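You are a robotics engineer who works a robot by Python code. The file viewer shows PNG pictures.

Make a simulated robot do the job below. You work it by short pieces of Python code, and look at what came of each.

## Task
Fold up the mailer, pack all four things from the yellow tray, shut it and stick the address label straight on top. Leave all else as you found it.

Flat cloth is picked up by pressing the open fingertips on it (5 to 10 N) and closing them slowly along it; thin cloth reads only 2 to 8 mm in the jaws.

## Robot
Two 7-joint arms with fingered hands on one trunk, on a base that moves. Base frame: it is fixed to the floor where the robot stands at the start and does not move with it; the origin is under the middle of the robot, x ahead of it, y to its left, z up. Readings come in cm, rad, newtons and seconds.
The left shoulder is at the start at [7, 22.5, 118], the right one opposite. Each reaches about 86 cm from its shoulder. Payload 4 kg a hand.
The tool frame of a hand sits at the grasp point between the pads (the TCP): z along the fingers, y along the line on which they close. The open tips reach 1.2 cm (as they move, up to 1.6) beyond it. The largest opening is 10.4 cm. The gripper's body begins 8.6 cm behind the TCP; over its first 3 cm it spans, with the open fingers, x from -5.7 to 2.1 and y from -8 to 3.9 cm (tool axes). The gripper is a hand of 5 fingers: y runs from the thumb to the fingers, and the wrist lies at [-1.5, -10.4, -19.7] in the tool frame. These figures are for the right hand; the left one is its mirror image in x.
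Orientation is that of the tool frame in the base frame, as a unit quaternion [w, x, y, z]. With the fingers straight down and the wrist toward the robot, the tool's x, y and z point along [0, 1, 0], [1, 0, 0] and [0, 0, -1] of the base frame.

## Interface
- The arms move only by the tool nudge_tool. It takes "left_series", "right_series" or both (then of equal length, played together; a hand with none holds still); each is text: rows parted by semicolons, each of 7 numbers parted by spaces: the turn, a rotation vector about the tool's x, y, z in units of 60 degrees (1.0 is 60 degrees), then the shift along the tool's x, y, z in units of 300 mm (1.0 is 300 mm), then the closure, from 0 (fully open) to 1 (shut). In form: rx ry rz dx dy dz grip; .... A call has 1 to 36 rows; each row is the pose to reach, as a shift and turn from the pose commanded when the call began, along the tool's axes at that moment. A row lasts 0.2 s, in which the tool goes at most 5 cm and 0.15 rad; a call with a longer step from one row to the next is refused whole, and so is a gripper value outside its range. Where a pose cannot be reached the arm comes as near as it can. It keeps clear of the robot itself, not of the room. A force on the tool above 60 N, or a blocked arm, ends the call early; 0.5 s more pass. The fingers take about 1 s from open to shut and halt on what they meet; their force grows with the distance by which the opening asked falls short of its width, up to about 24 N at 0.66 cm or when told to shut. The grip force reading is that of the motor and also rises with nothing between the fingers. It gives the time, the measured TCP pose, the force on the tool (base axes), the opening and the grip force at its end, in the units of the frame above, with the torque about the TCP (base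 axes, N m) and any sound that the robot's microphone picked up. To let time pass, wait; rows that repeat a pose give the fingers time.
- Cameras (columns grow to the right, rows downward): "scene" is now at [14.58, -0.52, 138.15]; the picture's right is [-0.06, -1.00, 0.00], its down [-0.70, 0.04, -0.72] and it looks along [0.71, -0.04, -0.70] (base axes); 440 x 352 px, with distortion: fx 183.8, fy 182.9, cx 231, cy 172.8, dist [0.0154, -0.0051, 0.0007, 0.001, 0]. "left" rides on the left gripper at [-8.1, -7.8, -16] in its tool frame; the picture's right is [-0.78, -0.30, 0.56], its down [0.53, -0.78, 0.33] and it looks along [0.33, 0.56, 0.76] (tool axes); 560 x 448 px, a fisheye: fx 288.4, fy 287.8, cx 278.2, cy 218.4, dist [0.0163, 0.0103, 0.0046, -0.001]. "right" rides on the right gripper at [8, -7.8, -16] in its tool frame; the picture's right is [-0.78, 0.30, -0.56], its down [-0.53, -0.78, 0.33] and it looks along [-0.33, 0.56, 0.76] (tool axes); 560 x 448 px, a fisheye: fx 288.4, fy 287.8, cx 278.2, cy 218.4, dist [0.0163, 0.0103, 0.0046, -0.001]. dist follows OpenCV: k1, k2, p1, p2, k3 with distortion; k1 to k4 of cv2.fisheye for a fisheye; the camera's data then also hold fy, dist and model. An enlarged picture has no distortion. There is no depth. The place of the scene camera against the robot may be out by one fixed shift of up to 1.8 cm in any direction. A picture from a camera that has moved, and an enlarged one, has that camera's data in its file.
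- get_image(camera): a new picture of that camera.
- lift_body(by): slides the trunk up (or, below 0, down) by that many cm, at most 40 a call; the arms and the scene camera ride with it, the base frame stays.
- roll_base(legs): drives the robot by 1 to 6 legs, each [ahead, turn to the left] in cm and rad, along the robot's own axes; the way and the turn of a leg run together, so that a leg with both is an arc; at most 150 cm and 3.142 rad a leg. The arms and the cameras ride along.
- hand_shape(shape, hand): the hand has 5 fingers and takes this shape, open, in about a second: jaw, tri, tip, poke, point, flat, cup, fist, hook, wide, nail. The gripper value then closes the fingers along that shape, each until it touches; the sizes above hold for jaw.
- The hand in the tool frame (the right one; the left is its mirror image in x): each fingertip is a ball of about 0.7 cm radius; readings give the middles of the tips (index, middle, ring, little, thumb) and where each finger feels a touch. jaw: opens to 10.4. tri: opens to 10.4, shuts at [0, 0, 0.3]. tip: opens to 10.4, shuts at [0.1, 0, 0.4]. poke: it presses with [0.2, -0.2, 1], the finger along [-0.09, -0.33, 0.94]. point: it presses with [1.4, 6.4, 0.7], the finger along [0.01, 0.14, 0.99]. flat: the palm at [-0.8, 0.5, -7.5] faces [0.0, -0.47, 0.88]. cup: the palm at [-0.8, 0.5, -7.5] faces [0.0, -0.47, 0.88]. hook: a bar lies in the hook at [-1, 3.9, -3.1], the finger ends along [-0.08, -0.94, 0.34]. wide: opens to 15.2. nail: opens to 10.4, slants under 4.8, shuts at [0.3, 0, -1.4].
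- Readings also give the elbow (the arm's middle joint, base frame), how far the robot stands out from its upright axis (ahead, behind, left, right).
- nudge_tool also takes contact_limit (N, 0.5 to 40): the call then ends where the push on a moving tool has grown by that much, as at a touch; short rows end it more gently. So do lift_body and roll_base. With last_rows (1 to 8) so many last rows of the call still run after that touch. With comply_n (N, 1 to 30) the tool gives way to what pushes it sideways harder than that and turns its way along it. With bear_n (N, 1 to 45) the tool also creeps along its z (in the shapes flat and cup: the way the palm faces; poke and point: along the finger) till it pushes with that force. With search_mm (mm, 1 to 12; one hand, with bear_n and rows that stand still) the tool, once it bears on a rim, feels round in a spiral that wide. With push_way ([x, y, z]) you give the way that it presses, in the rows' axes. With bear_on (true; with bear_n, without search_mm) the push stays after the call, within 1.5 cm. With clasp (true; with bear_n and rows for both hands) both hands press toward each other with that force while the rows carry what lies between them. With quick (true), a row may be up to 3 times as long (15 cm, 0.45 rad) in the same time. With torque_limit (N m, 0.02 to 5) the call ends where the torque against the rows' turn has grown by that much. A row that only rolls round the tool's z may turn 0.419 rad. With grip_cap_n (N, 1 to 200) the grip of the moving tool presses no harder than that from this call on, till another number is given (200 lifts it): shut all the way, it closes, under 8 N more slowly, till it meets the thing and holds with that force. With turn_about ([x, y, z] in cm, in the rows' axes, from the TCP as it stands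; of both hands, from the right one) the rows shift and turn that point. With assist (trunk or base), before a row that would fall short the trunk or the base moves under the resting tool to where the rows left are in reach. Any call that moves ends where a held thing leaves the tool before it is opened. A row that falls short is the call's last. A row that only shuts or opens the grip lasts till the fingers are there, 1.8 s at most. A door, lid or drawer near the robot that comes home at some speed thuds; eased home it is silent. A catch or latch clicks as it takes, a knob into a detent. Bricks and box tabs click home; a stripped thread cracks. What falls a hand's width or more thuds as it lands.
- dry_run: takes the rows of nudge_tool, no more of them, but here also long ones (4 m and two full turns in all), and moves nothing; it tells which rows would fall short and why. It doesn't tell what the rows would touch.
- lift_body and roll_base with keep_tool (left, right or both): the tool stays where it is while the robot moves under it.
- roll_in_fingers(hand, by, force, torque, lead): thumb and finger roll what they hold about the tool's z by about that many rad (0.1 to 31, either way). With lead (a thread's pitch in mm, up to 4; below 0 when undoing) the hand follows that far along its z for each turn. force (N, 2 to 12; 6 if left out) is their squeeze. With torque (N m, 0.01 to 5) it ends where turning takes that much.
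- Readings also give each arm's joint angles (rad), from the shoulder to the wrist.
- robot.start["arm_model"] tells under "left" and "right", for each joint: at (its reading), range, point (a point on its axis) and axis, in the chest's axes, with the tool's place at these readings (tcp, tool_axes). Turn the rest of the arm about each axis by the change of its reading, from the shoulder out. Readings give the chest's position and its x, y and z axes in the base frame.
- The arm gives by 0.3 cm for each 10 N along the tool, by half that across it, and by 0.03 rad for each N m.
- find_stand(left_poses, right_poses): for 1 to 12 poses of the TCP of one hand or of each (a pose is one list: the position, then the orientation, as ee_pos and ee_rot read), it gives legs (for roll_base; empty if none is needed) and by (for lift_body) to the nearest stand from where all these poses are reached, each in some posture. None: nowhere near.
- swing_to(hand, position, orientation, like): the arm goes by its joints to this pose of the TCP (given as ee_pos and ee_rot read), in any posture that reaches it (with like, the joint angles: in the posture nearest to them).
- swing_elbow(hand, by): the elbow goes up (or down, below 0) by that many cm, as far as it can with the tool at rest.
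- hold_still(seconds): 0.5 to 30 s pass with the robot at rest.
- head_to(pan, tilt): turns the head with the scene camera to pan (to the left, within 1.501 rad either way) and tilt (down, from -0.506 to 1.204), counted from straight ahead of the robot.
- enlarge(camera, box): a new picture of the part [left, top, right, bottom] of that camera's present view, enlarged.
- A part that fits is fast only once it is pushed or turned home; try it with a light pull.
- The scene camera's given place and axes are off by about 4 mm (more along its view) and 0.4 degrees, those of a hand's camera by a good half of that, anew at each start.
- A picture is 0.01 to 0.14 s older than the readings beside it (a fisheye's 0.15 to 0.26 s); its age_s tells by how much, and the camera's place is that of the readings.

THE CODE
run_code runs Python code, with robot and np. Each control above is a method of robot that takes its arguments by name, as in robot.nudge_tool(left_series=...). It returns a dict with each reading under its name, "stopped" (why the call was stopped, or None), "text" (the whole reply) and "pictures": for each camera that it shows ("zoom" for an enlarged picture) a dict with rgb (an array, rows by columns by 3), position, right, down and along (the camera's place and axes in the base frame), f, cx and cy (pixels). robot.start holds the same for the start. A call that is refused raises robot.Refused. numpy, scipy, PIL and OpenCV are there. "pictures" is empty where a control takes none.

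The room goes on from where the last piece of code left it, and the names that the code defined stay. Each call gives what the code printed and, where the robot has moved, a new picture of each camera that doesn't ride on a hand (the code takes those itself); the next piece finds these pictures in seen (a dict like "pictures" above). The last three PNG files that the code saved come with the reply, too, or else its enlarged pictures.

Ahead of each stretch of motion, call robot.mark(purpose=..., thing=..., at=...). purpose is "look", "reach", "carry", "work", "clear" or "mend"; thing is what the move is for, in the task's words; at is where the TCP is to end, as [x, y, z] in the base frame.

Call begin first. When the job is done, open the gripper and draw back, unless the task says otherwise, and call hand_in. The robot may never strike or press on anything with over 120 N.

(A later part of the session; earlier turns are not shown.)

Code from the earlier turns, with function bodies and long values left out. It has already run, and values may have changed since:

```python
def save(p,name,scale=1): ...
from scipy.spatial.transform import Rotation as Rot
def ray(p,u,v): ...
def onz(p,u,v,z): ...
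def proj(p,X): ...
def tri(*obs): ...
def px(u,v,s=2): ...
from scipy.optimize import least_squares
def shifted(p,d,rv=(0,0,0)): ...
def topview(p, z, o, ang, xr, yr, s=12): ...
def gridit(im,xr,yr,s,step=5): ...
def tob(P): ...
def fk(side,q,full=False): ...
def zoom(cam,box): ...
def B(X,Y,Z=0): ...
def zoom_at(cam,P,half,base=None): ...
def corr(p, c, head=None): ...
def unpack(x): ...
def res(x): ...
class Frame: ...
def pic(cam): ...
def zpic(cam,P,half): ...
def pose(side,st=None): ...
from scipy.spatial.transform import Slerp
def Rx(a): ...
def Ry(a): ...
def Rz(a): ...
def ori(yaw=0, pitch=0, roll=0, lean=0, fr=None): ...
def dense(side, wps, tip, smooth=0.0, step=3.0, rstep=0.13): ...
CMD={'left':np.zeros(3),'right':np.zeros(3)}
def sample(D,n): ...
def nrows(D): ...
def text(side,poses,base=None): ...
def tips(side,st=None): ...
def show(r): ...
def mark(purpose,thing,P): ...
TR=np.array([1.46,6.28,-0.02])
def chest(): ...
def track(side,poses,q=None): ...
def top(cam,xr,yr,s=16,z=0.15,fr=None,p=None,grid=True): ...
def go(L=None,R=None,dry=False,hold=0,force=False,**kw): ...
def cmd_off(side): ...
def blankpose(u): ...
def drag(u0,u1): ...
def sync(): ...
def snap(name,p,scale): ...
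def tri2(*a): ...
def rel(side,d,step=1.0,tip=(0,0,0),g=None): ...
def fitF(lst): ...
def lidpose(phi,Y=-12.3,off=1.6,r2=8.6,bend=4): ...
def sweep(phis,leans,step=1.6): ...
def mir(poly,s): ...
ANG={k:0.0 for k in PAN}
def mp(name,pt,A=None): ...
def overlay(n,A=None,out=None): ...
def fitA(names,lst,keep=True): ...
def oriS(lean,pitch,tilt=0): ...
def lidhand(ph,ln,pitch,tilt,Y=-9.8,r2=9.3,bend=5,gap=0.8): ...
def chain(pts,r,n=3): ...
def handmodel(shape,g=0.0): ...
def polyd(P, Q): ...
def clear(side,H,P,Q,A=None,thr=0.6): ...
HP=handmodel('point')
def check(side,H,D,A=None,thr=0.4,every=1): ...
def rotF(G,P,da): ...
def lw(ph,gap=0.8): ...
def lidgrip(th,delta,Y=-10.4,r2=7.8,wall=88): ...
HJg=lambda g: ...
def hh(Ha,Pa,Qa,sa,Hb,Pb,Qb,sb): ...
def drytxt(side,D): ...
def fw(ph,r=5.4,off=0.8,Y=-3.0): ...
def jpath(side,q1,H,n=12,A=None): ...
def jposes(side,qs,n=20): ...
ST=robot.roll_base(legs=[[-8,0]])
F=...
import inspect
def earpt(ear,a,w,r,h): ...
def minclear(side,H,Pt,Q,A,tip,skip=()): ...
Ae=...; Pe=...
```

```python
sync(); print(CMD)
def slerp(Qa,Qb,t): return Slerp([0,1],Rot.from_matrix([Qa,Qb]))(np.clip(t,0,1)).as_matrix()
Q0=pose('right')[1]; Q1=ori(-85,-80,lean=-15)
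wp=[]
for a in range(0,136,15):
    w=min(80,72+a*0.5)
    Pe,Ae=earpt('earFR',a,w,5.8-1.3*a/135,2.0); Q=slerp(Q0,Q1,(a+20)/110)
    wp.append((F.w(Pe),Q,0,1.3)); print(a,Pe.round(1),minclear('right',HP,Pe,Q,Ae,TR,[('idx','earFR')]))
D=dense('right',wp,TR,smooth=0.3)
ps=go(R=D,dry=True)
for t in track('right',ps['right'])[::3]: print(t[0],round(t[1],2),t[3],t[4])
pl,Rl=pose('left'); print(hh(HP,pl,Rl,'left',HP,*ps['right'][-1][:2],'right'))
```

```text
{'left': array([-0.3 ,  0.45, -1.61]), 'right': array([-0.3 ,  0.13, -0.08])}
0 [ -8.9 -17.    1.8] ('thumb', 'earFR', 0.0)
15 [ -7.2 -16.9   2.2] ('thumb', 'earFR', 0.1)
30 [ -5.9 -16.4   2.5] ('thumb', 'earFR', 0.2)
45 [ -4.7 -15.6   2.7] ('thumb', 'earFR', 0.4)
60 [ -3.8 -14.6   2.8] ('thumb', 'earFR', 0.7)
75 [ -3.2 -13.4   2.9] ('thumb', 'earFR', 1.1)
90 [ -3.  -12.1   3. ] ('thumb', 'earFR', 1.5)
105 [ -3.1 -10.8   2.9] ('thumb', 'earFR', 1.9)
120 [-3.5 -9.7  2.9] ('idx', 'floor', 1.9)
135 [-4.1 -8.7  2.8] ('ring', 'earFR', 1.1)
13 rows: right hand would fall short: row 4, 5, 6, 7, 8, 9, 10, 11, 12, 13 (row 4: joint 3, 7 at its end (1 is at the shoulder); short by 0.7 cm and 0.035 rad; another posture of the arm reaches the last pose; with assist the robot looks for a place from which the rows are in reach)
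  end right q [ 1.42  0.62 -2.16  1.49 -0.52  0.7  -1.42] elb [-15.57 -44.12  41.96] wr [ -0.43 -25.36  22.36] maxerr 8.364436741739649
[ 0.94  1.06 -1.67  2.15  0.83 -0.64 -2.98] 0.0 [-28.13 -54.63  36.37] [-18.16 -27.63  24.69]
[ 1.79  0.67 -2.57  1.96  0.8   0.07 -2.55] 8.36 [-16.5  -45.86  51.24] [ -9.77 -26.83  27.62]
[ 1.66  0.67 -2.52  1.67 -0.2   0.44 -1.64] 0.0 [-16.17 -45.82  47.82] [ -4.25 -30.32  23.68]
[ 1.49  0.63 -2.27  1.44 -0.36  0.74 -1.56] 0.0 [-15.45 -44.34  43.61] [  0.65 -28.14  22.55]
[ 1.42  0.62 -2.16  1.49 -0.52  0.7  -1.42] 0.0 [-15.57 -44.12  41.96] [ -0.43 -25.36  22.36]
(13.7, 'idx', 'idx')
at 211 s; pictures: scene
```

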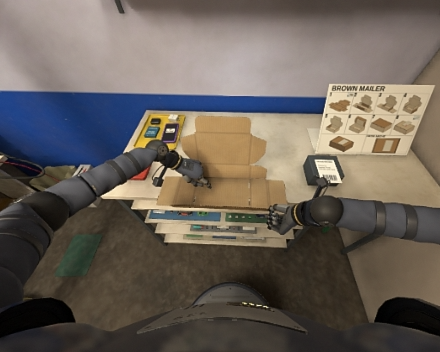

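```python
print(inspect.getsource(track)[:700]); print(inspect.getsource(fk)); print([j['range'] for j in robot.start['arm_model']['right']['joints']] if 'joints' in robot.start['arm_model']['right'] else robot.start['arm_model']['right'].keys())
print(ST['right_joint angles'])
for Qn,Q in(('a',ori(-85,-80,lean=-15)),('b',ori(-95,-75,lean=-10)),('c',ori(-100,-75,lean=0)),('d',ori(-105,-70,lean=-20))):
    for Pe in([-10.3,-17,2.0],[-4.1,-8.7,2.8]):
        for q in([0.86,1.07,-1.6,2.19,0.76,-0.70,-2.93],[1.2,0.8,-1.9,1.9,-0.3,0.3,-1.8]):
            t=track('right',[(F.w(Pe)-Q@TR,Q)]*3,np.array(q))[-1]; print(Qn,Pe,t[0],round(t[1],2),t[3])
```

```text
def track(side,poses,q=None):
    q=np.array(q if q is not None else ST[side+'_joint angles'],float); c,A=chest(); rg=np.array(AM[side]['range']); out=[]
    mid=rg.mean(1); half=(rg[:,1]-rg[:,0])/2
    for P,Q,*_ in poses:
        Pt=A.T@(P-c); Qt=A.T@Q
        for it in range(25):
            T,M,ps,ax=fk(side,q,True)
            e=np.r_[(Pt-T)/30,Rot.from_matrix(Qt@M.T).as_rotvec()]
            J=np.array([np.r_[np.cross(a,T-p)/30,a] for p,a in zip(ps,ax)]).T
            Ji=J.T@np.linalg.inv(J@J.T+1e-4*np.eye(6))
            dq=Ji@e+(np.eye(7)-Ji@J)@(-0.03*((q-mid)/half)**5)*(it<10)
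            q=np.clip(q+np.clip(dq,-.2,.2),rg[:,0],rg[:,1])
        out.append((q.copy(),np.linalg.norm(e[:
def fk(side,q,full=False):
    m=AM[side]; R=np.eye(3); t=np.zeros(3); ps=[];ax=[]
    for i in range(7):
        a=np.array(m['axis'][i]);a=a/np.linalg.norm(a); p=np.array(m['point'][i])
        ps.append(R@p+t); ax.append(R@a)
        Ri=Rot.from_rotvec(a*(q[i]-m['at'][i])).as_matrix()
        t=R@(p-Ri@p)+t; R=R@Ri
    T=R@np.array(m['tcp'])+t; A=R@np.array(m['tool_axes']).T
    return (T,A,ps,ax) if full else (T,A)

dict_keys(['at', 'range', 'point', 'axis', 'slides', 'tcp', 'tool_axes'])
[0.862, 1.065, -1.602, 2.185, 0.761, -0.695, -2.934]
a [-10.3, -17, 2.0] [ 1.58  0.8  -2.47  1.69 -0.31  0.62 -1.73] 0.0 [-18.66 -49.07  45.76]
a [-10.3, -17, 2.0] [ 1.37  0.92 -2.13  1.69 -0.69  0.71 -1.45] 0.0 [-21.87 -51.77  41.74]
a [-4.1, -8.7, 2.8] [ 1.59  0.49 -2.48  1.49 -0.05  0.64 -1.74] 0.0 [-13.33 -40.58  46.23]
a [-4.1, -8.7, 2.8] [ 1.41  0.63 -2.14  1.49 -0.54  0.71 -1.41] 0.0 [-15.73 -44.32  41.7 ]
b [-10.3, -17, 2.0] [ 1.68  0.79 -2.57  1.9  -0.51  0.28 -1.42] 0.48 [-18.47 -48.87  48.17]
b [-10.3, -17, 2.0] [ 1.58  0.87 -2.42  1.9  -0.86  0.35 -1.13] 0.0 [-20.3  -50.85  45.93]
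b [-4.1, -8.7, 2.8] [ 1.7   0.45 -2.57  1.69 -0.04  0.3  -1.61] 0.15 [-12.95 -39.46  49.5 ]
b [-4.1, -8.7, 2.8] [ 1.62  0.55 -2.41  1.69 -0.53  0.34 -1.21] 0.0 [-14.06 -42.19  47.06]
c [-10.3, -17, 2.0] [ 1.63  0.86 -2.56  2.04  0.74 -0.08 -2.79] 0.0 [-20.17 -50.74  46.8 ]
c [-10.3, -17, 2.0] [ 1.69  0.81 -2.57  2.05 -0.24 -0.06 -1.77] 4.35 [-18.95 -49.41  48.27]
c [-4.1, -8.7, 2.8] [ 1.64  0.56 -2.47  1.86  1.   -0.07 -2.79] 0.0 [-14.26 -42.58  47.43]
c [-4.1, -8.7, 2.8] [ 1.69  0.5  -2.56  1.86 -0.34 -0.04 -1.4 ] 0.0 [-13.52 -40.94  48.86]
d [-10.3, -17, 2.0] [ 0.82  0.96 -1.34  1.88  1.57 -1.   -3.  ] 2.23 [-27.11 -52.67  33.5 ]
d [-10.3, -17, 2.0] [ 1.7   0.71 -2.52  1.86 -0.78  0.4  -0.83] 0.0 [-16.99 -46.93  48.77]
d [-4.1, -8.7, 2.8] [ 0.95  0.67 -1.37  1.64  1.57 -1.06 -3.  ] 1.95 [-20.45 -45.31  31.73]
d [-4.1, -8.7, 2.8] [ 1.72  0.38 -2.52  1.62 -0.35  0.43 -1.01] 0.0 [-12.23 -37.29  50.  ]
at 211 s; pictures: none, as the robot has not moved
```

```python
Q1=ori(-85,-80,lean=-15)
q1=track('right',[(F.w(-10.4,-17,2.0)-Q1@TR,Q1)]*3,np.array([1.2,0.8,-1.9,1.9,-0.3,0.3,-1.8]))[-1][0]
jp=jposes('right',[(1,q1)],12)
for P,Q in jp: print(F.b(P+Q@TR).round(1),minclear('right',HP,F.b(P+Q@TR),Q,ANG,TR))
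print(robot.dry_run(right_series=text('right',[(P,Q,0) for P,Q in jp]))['text'].split('\n')[0])
```

```text
[ -7.6 -15.9   3.6] ('idx', 'earFR', -0.4)
[ -5.1 -14.7   4.8] ('mid', 'earFR', 1.5)
[ -3.3 -13.5   6. ] ('ring', 'earFR', 2.5)
[ -2.2 -12.3   7.1] ('', '', 2.5)
[ -1.8 -11.2   7.9] ('', '', 2.5)
[ -2.1 -10.2   8.4] ('', '', 2.5)
[-2.9 -9.6  8.4] ('', '', 2.5)
[-4.2 -9.6  7.9] ('', '', 2.5)
[ -5.7 -10.1   6.9] ('', '', 2.5)
[ -7.4 -11.5   5.5] ('idx', 'earFR', 1.2)
[ -9.  -13.8   3.8] ('idx', 'earFR', -0.9)
[-10.4 -17.    2. ] ('thumb', 'earFR', 0.3)
every row is in reach
at 211 s; pictures: scene
```

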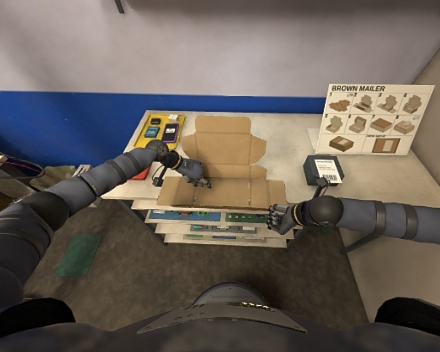

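```python
def wristpath(side,q1,Pend,Qend,tip,n=8,via=None):
    q0=np.array(ST[side+'_joint angles']); c,Ac=chest(); p0,R0=pose(side); P0=p0+R0@tip; out=[]; x=q0[[0,1,3,6]].copy()
    T0,M0=fk(side,q0); dR=R0@(Ac@M0).T
    for t in np.linspace(0,1,n+1)[1:]:
        q=q0+(q1-q0)*t; Pt=P0+(Pend-P0)*t+(0 if via is None else np.array(via)*np.sin(np.pi*t)); Qt=slerp(R0,Qend,t)
        def f(x):
            qq=q.copy(); qq[[0,1,3,6]]=x; T_,M=fk(side,qq)
            return np.r_[(c+Ac@(T_+M@tip)-Pt),Rot.from_matrix(Qt.T@Ac@M).as_rotvec()*1.0]
        x=least_squares(f,x).x; q[[0,1,3,6]]=x; T_,M=fk(side,q)
        Q=slerp(dR,np.eye(3),t)@Ac@M if t<1 else Qend
        out.append((Pt,Q,q.copy()))
    return out
wpth=wristpath('right',q1,F.w(-10.4,-17,2.0),Q1,TR,8,F.R@np.array([-0.5,0,0]))
for Pt,Q,q in wpth: print(F.b(Pt).round(1),q,(F.R.T@Q)[:,2].round(2),minclear('right',HP,F.b(Pt),Q,ANG,TR))
wp=[(Pt,Q,0,1.3) for Pt,Q,q in wpth]
for a in range(0,136,15):
    w=min(80,72+a*0.5)
    Pe,Ae=earpt('earFR',a,w,5.8-1.3*a/135,2.0); wp.append((F.w(Pe),Q1,0,1.3))
D=dense('right',wp,TR,smooth=0.3)
print(drytxt('right',D)[0],nrows(D))
```

```text
[-10.9 -16.9   2.6] [ 0.84  1.12 -1.67  2.19  0.58 -0.52 -2.85] [ 0.41  0.88 -0.24] ('idx', 'earFR', 1.4)
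[-11.  -16.9   2.5] [ 0.84  1.16 -1.73  2.16  0.4  -0.34 -2.74] [ 0.4   0.91 -0.14] ('idx', 'earFR', 1.6)
[-11.1 -16.9   2.4] [ 0.86  1.18 -1.8   2.1   0.21 -0.17 -2.6 ] [ 0.38  0.93 -0.05] ('idx', 'earFR', 1.7)
[-11.1 -16.9   2.3] [ 0.91  1.18 -1.87  2.03  0.03  0.01 -2.41] [0.33 0.94 0.02] ('idx', 'earFR', 1.7)
[-11.  -17.    2.2] [ 0.99  1.17 -1.93  1.95 -0.15  0.18 -2.2 ] [0.26 0.96 0.06] ('thumb', 'earFR', 1.6)
[-10.8 -17.    2.2] [ 1.1   1.13 -2.    1.86 -0.33  0.36 -1.95] [0.17 0.98 0.06] ('thumb', 'earFR', 1.1)
[-10.6 -17.    2.1] [ 1.23  1.05 -2.07  1.77 -0.51  0.54 -1.7 ] [ 0.04  1.   -0.01] ('thumb', 'earFR', 0.6)
[-10.4 -17.    2. ] [ 1.37  0.92 -2.13  1.7  -0.7   0.71 -1.45] [-0.13  0.98 -0.15] ('thumb', 'earFR', 0.3)
every row is in reach 20
at 211 s; pictures: scene
```

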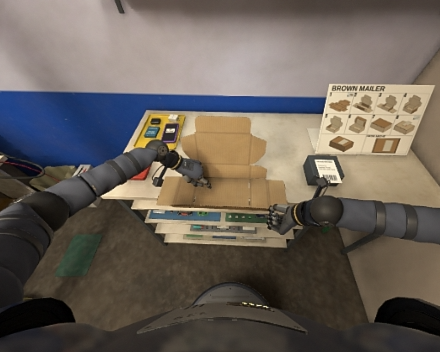

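```python
wp=[(Pt,Q,0,1.3) for Pt,Q,q in wpth]
for a in range(0,91,15):
    w=min(80,72+a*0.5)
    Pe,Ae=earpt('earFR',a,w,5.8-1.3*a/135,2.0); wp.append((F.w(Pe),Q1,0,1.3))
mark('work','mailer: right front ear',F.w(earpt('earFR',135,80,4.5,2)[0])-Q1@TR)
r=go(R=dense('right',wp,TR,smooth=0.3))
ANG.update(Ae)
snap('a',zpic('scene',F.w(0,-6,3),45),2.5); snap('b',pic('right'),2); snap('c',pic('left'),2)
overlay('a');overlay('b');overlay('c')
```

```text
t 214.4 stopped: None
  left tcp [ 2.83 11.78  1.62] idx [1.52 5.52 0.86] thumb [0.64 8.46 3.84] F [ 2.06 -3.46 20.3 ] w 9.6 gf 0.0 q [0.855, 0.599, -1.176, 1.281, 1.515, -0.986, -1.234] elb [-24.64  35.75  29.19]
  right tcp [ -2.83 -11.1    9.06] idx [ -2.95 -12.23   2.66] thumb [ -1.5  -14.12   6.17] F [-0.32 -1.36  0.2 ] w 0.0 gf 0.1 q [1.428, 0.668, -2.173, 1.433, -0.483, 0.778, -1.497] elb [-16.1  -45.36  42.2 ]
  * left_still pressing with : 20
  * left_touch : [[-1.8, 6.83, 0.47], None, None, None, None]
  * right_touch : [[1.53, 6.13, 0.45], None, None, None, None]
  * right joints allow a turn about the tool's z of : [1.396, -1.571]
at 214 s; pictures: scene, a.png, b.png, c.png
```

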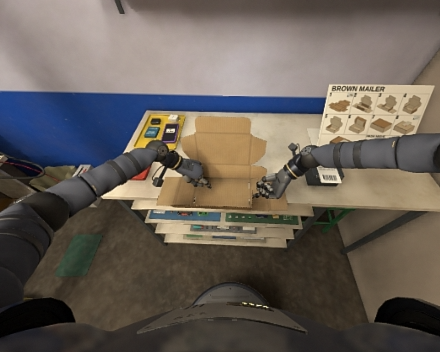

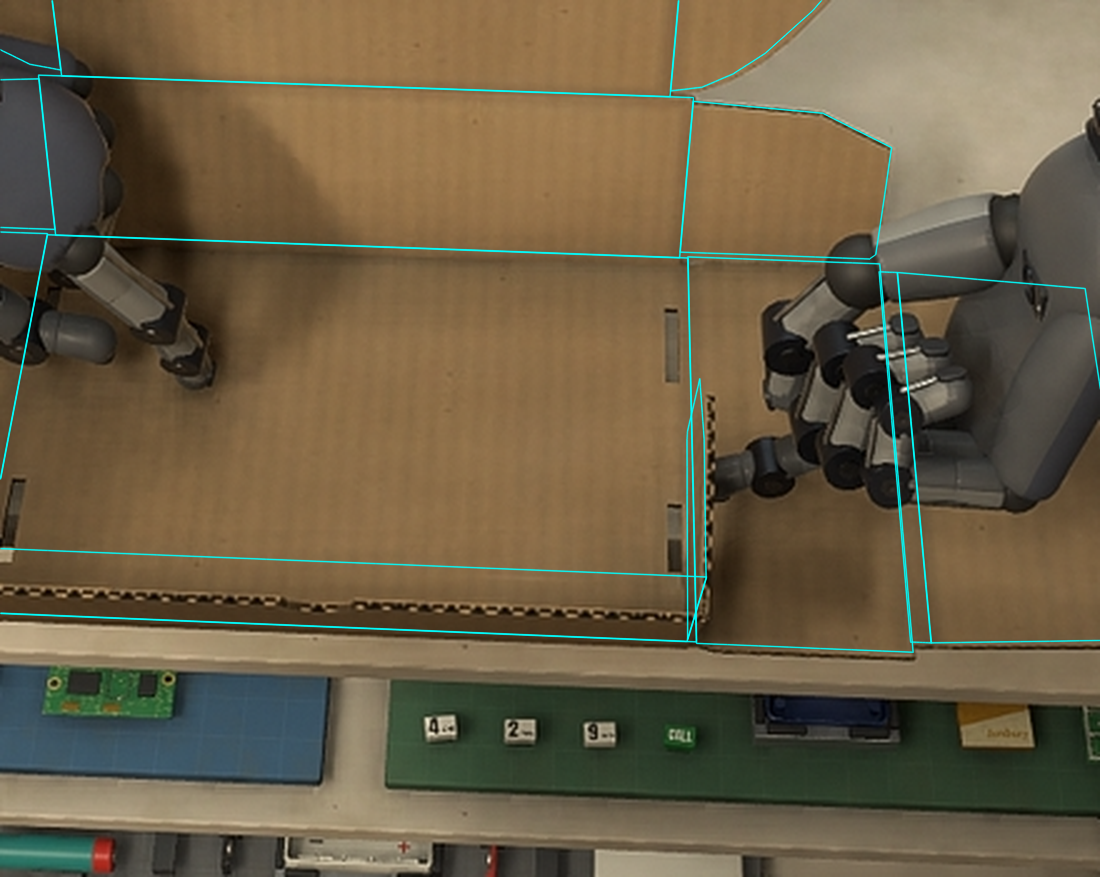

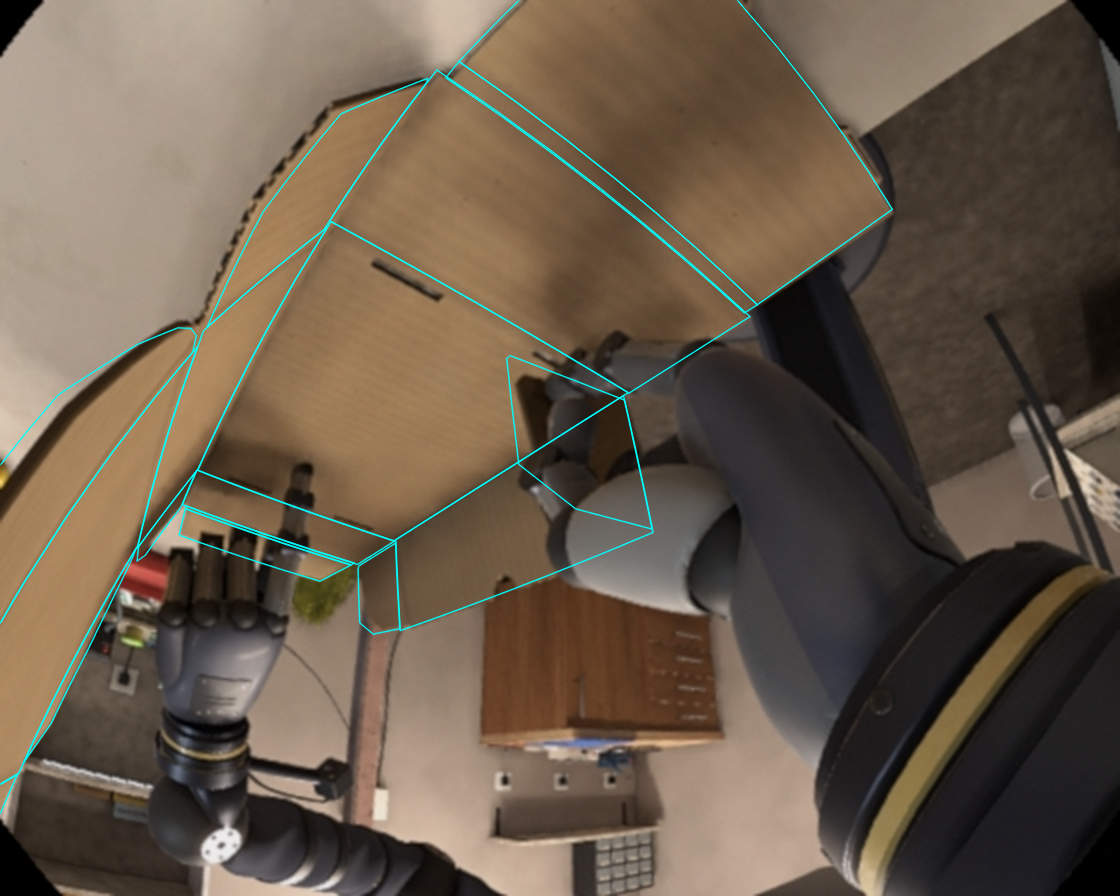

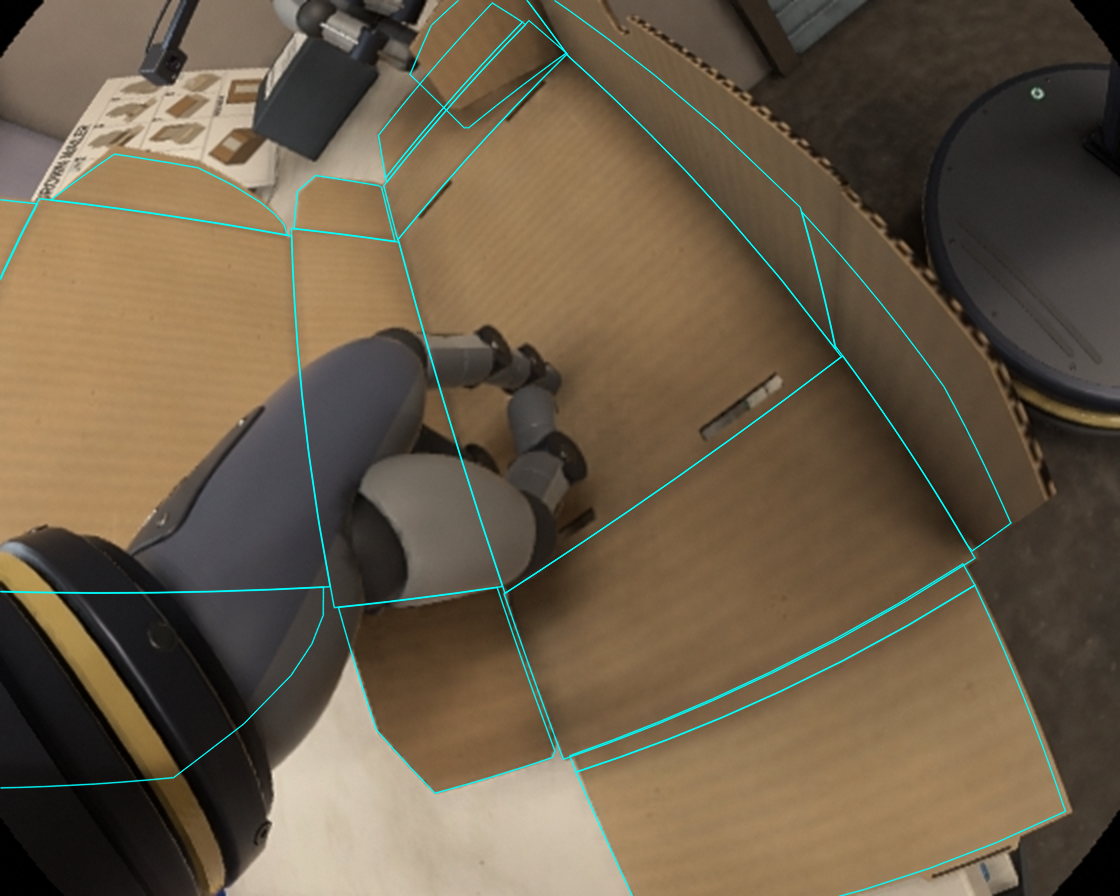

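```python
ANG['front']=68.5; sync(); print(CMD)
wp=[]
for a in (100,112,124,137):
    Pe,Ae=earpt('earFR',a,69,5.1-0.6*(a-90)/45,1.1); wp.append((F.w(Pe),Q1,0,1.2)); print(Pe.round(1),minclear('right',HP,Pe,Q1,Ae,TR,[('idx','earFR')]))
r=go(R=dense('right',wp,TR,smooth=0.3),contact_limit=6)
ANG.update(Ae)
snap('a',zpic('scene',F.w(0,-6,3),45),2.5); snap('c',pic('left'),2)
overlay('a');overlay('c')
```

```text
{'left': array([-0.32,  0.39, -1.47]), 'right': array([-0.03, -0.08,  0.24])}
[ -3.2 -11.2   3. ] ('thumb', 'earFR', 1.8)
[ -3.4 -10.2   2.9] ('idx', 'floor', 1.9)
[-3.9 -9.4  2.7] ('idx', 'floor', 1.8)
[-4.5 -8.6  2.5] ('idx', 'floor', 1.5)
t 216.5 stopped: None
  left tcp [ 2.83 11.74  1.65] idx [1.52 5.58 0.95] thumb [0.64 8.42 3.87] F [ 2.59 -2.97 20.7 ] w 0.0 gf 0.1 q [0.855, 0.599, -1.176, 1.281, 1.515, -0.986, -1.234] elb [-24.64  35.75  29.19]
  right tcp [-4.5  -7.52  8.94] idx [-4.62 -8.37  2.5 ] thumb [ -3.16 -10.51   6.03] F [ 0.06 -1.04  0.5 ] w 9.6 gf 0.1 q [1.417, 0.62, -2.171, 1.491, -0.503, 0.684, -1.442] elb [-15.29 -44.23  42.1 ]
  * left_still pressing with : 20
  * left_touch : [[-1.72, 6.85, 0.5], None, None, None, None]
  * right_touch : [[1.03, 6.98, 0.43], None, None, None, None]
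  * right joints allow a turn about the tool's z of : [1.571, -1.222]
at 216 s; pictures: scene, a.png, c.png
```

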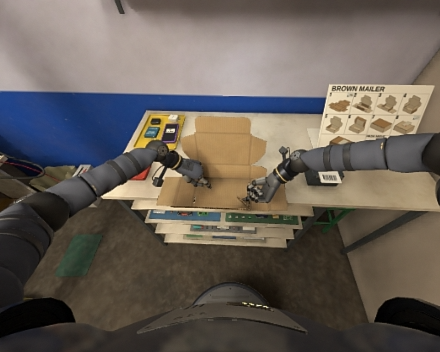

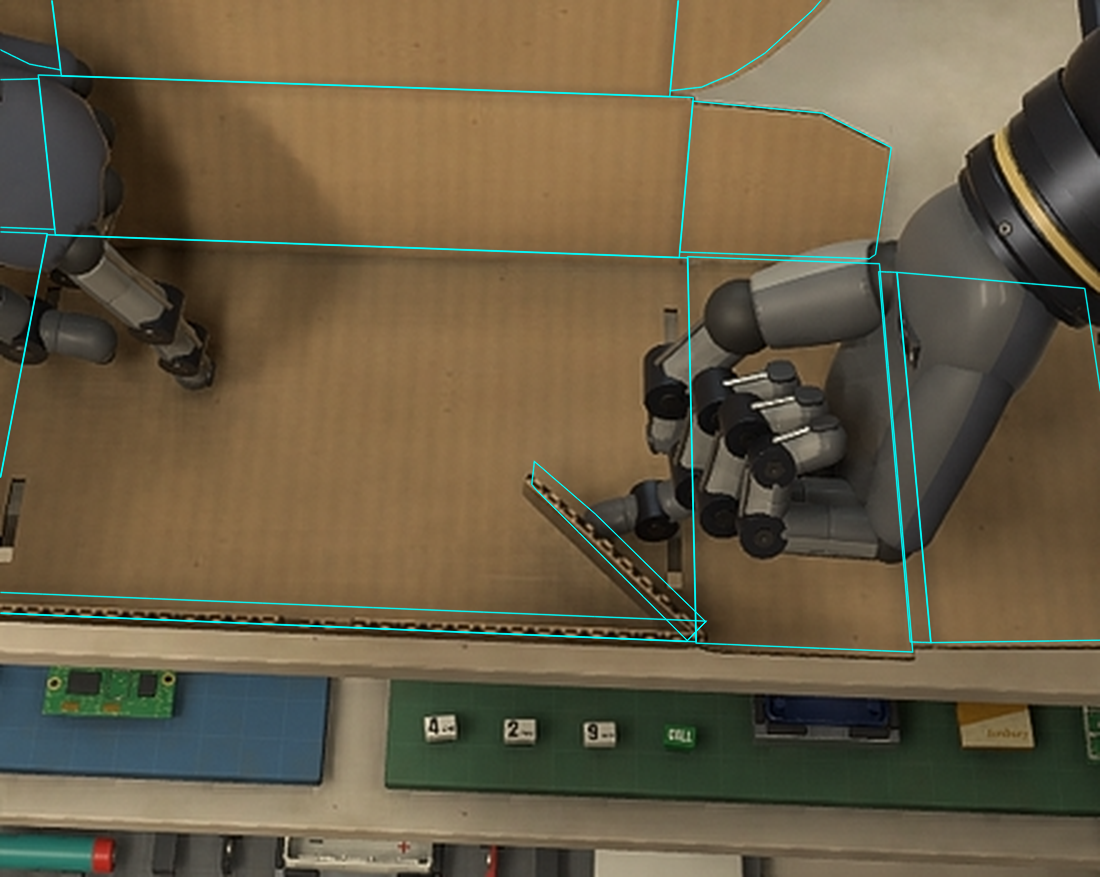

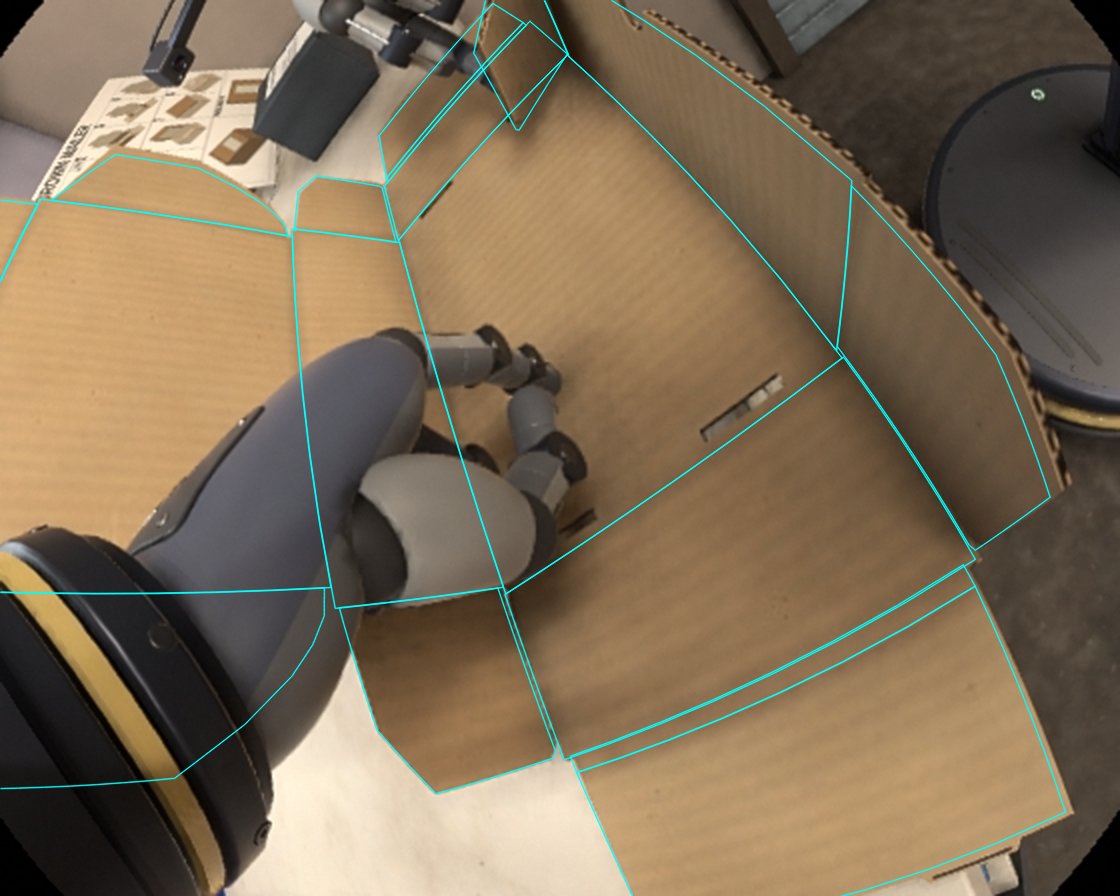

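```python
sync(); print(CMD)
ANG.update(front=67,earFR=68)
Q2=ori(-75,-80,lean=-3); Q2a=ori(-80,-80,lean=-14)
wpa=[(F.w(-3.5,-10,2.8),Q1,0,2),(F.w(-2.7,-13,2.8),Q1,0,2.5),(F.w(-1.5,-16.5,2.6),Q1,0,3),(F.w(3,-20,2.3),Q2a,0,3.5),(F.w(8.3,-20.3,1.9),Q2a,0,3),(F.w(9.8,-19.4,1.7),Q2a,0,2),(F.w(9.7,-17.2,1.6),Q2a,0,1.5)]
D=dense('right',wpa,TR,smooth=0.3); check('right',HP,D,thr=0.9)
wpb=[]
for a in list(range(0,136,15))+[142]:
    Pe,Ae=earpt('earBR',a,72,5.8-1.3*a/135,max(1.3,1.9-a/60)); Q=slerp(Q2a,Q2,a/80)
    wpb.append((F.w(Pe),Q,0,1.3)); print(a,Pe.round(1),minclear('right',HP,Pe,Q,Ae,TR,[('idx','earBR')]))
D=dense('right',wpa+wpb,TR,smooth=0.3); print(drytxt('right',D)[0],nrows(D))
```

```text
{'left': array([-0.32,  0.42, -1.52]), 'right': array([0., 0., 0.])}
 row 0 [('idx', 'earFR', -0.6), ('mid', 'earFR', -0.6), ('ring', 'earFR', -0.5)]
 row 1 [('idx', 'earFR', -0.9), ('mid', 'earFR', -0.4), ('ring', 'earFR', 0.4), ('thumb', 'earFR', 0.6)]
 row 2 [('idx', 'earFR', -0.6)]
 row 9 [('idx', 'earBR', 0.8), ('idx', 'table', 0.9)]
 row 10 [('idx', 'earBR', 0.8), ('idx', 'table', 0.9)]
0 [  8.9 -17.    1.7] ('thumb', 'earBR', 0.6)
15 [  7.4 -16.9   1.9] ('thumb', 'earBR', 0.7)
30 [  6.  -16.4   2.1] ('thumb', 'earBR', 0.7)
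45 [  4.9 -15.6   2.4] ('thumb', 'earBR', 0.7)
60 [  4.  -14.6   2.6] ('thumb', 'earBR', 0.8)
75 [  3.4 -13.4   2.8] ('thumb', 'earBR', 0.9)
90 [  3.2 -12.1   2.9] ('thumb', 'earBR', 1.0)
105 [  3.3 -10.8   2.9] ('thumb', 'earBR', 1.1)
120 [ 3.7 -9.7  2.7] ('thumb', 'earBR', 1.1)
135 [ 4.3 -8.7  2.5] ('thumb', 'earBR', 1.1)
142 [ 4.7 -8.3  2.4] ('thumb', 'earBR', 1.0)
right hand would fall short: row 9 (row 9: the arm is stretched; short by 0.6 cm and 0.0 rad; another posture of the arm reaches the last pose; with a 21
at 216 s; pictures: scene
```

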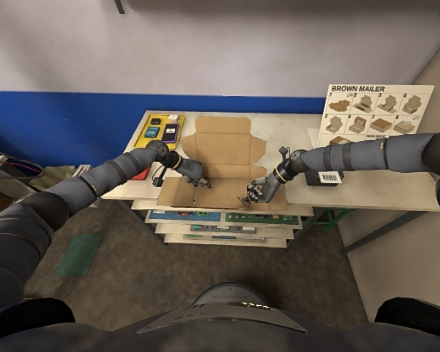

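```python
Q2a=ori(-88,-80,lean=-8)
wpa=[(F.w(-3.5,-10,2.8),Q1,0,2),(F.w(-2.7,-13,2.8),Q1,0,2.5),(F.w(-1.5,-16.5,2.6),Q1,0,3),(F.w(3,-20,2.3),Q2a,0,3.5),(F.w(8.2,-20.2,1.9),Q2a,0,3),(F.w(9.7,-19.4,1.7),Q2a,0,2),(F.w(9.6,-17.2,1.6),Q2a,0,1.5)]
wpb=[]
for a in list(range(0,136,15))+[142]:
    Pe,Ae=earpt('earBR',a,72,5.8-1.3*a/135,max(1.3,1.9-a/60)); Q=slerp(Q2a,Q2,a/80)
    wpb.append((F.w(Pe),Q,0,1.3))
D=dense('right',wpa+wpb,TR,smooth=0.3); t=drytxt('right',D)[0]; print(t,nrows(D))
if 'every row' in t:
    mark('reach','mailer: right back ear',F.w(9.6,-17.2,1.6)-Q2a@TR)
    r=go(R=dense('right',wpa,TR,smooth=0.3))
    snap('a',zpic('scene',F.w(0,-10,3),45),2.5); snap('b',pic('right'),2); snap('c',pic('left'),2)
    overlay('a');overlay('b');overlay('c')
```

```text
every row is in reach 21
t 219.1 stopped: None
  left tcp [ 2.83 11.78  1.65] idx [1.44 5.53 0.88] thumb [0.65 8.45 3.87] F [ 1.47 -2.5  20.7 ] w 0.0 gf 0.0 q [0.86, 0.604, -1.176, 1.292, 1.511, -0.99, -1.223] elb [-24.53  35.81  29.14]
  right tcp [  9.07 -16.18   7.88] idx [  9.66 -17.14   1.48] thumb [ 10.57 -19.3    5.18] F [ 0.87 -1.13  0.7 ] w 0.01 gf 0.1 q [1.318, 0.529, -2.049, 0.869, -0.415, 1.033, -1.7] elb [-14.55 -41.1   38.61]
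  * left_still pressing with : 20
  * left_touch : [[-1.93, 6.79, 0.49], None, None, None, None]
  * right joints allow a turn about the tool's z of : [0.349, -1.222]
at 219 s; pictures: scene, a.png, b.png, c.png
```

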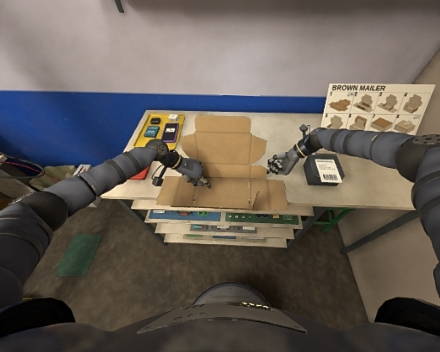

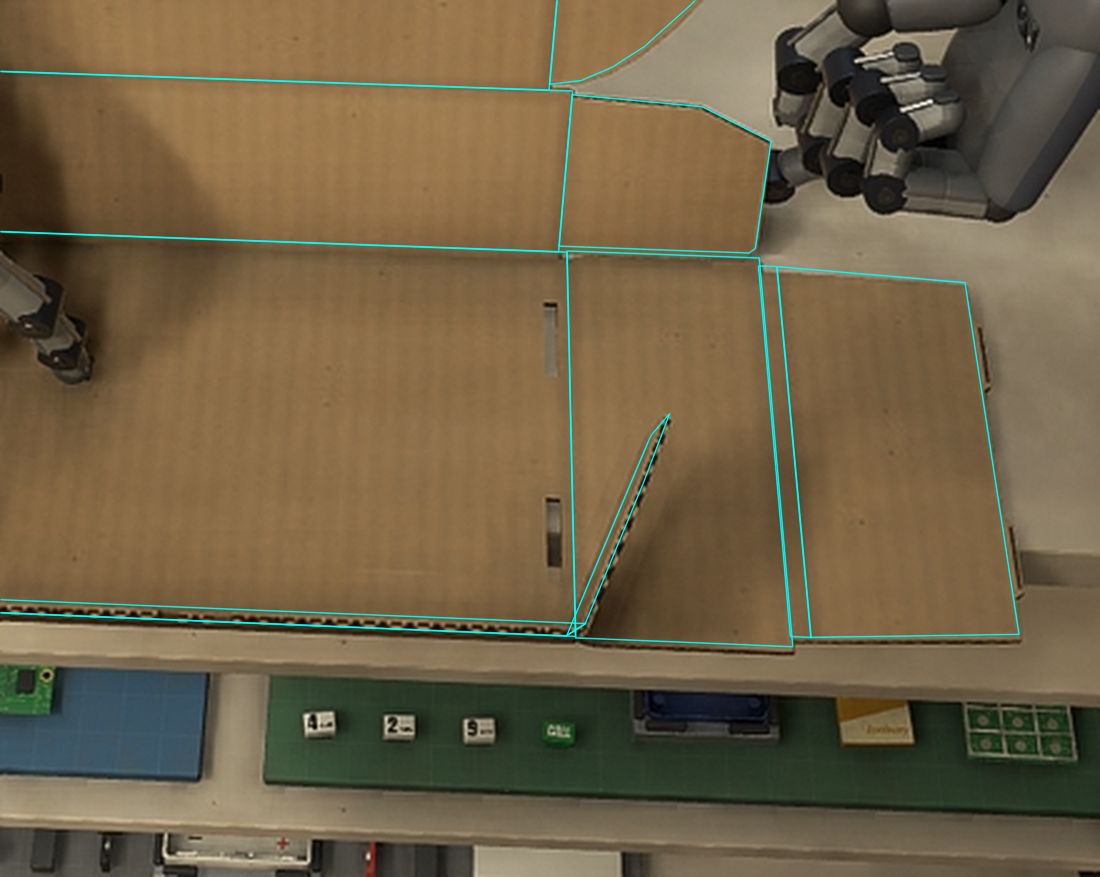

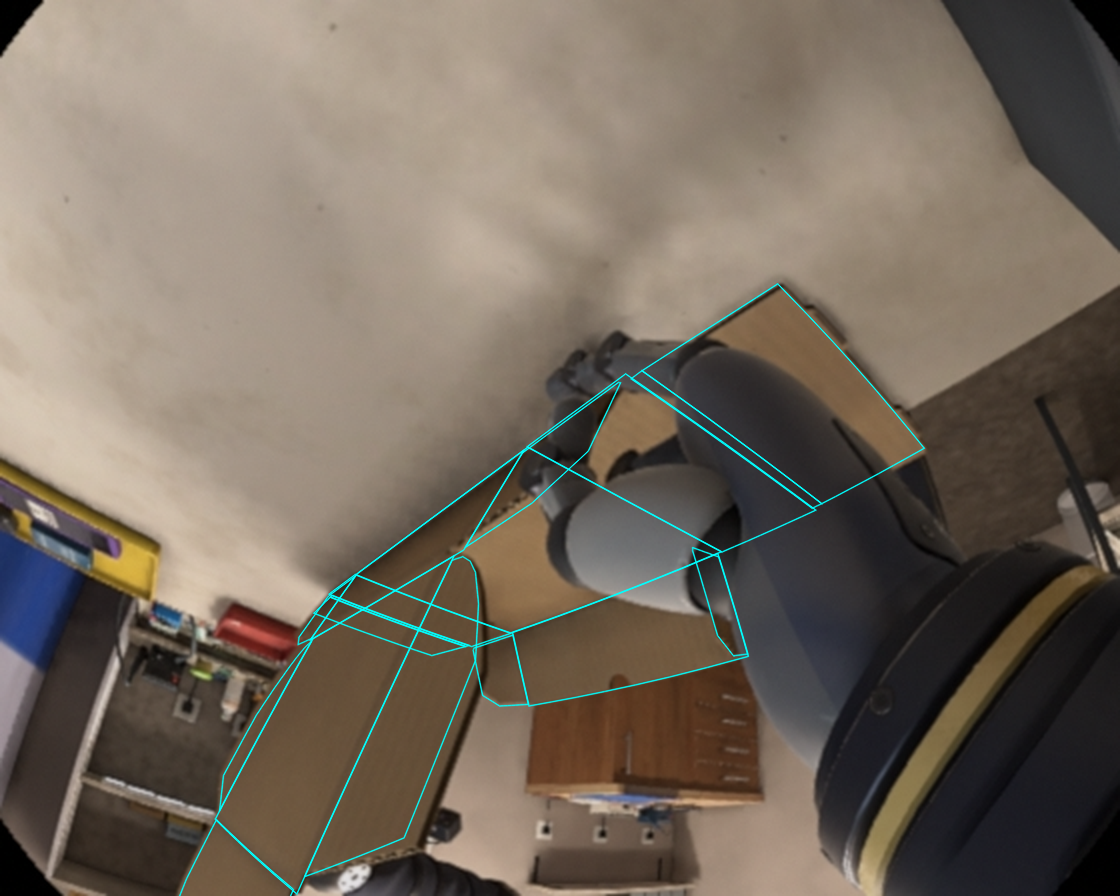

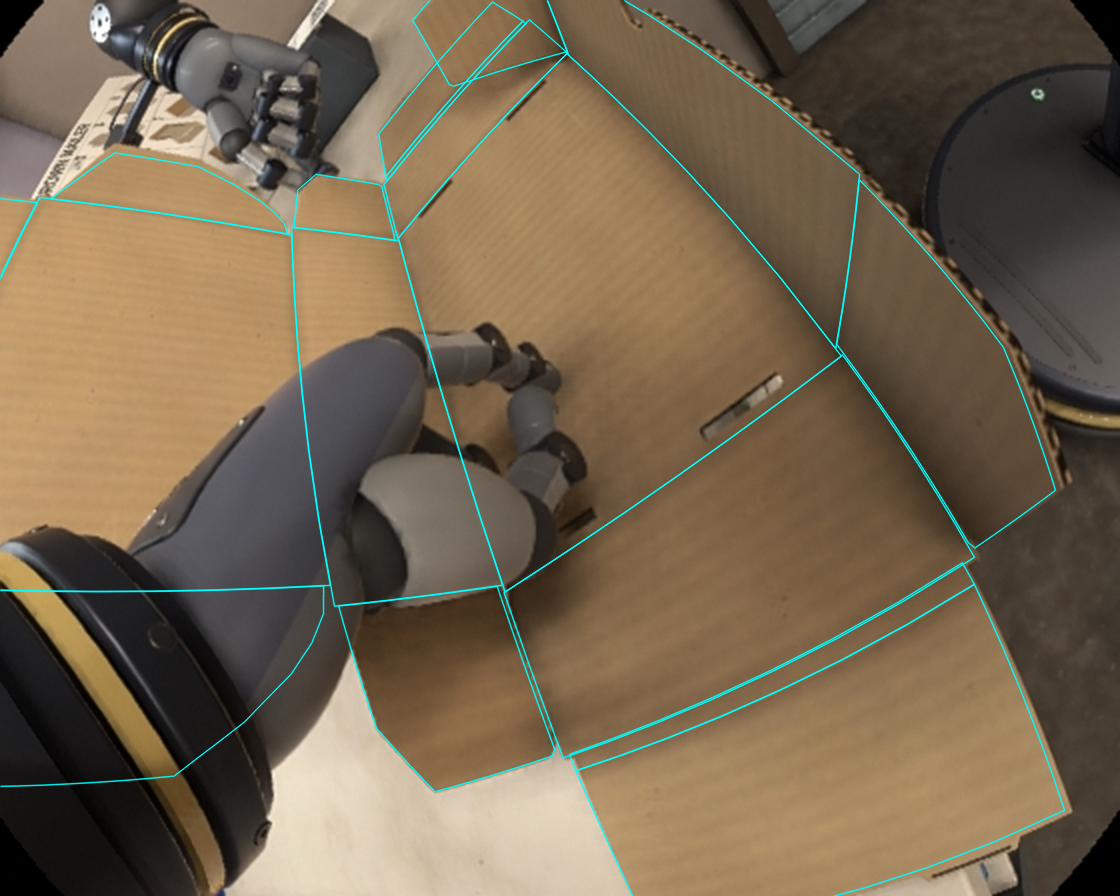

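```python
ANG['front']=65
mark('work','mailer: right back ear',wpb[-1][0]-Q2@TR)
r=go(R=dense('right',wpb,TR,smooth=0.3))
ANG.update(earBR=142)
snap('a',zpic('scene',F.w(0,-10,3),45),2.5); snap('c',pic('left'),2)
overlay('a');overlay('c')
```

```text
t 222.0 stopped: None
  left tcp [ 2.81 11.76  1.62] idx [1.55 5.59 1.  ] thumb [0.62 8.44 3.84] F [ 3.71 -3.44 20.2 ] w 9.63 gf 0.0 q [0.857, 0.602, -1.176, 1.288, 1.513, -0.988, -1.229] elb [-24.63  35.42  28.95]
  right tcp [ 3.15 -7.65  8.75] idx [ 4.54 -8.46  2.51] thumb [  5.55 -10.27   6.18] F [-1.47 -0.99 -0.3 ] w 9.62 gf 0.0 q [1.361, 0.483, -2.065, 1.115, -0.513, 0.899, -1.724] elb [-13.71 -39.94  39.56]
  * left_still pressing with : 20
  * left_touch : [[-1.79, 6.79, 0.56], None, None, None, None]
  * right_touch : [[1.87, 6.86, 0.56], None, None, None, None]
  * right joints allow a turn about the tool's z of : [0.698, -1.222]
at 222 s; pictures: scene, a.png, c.png
```

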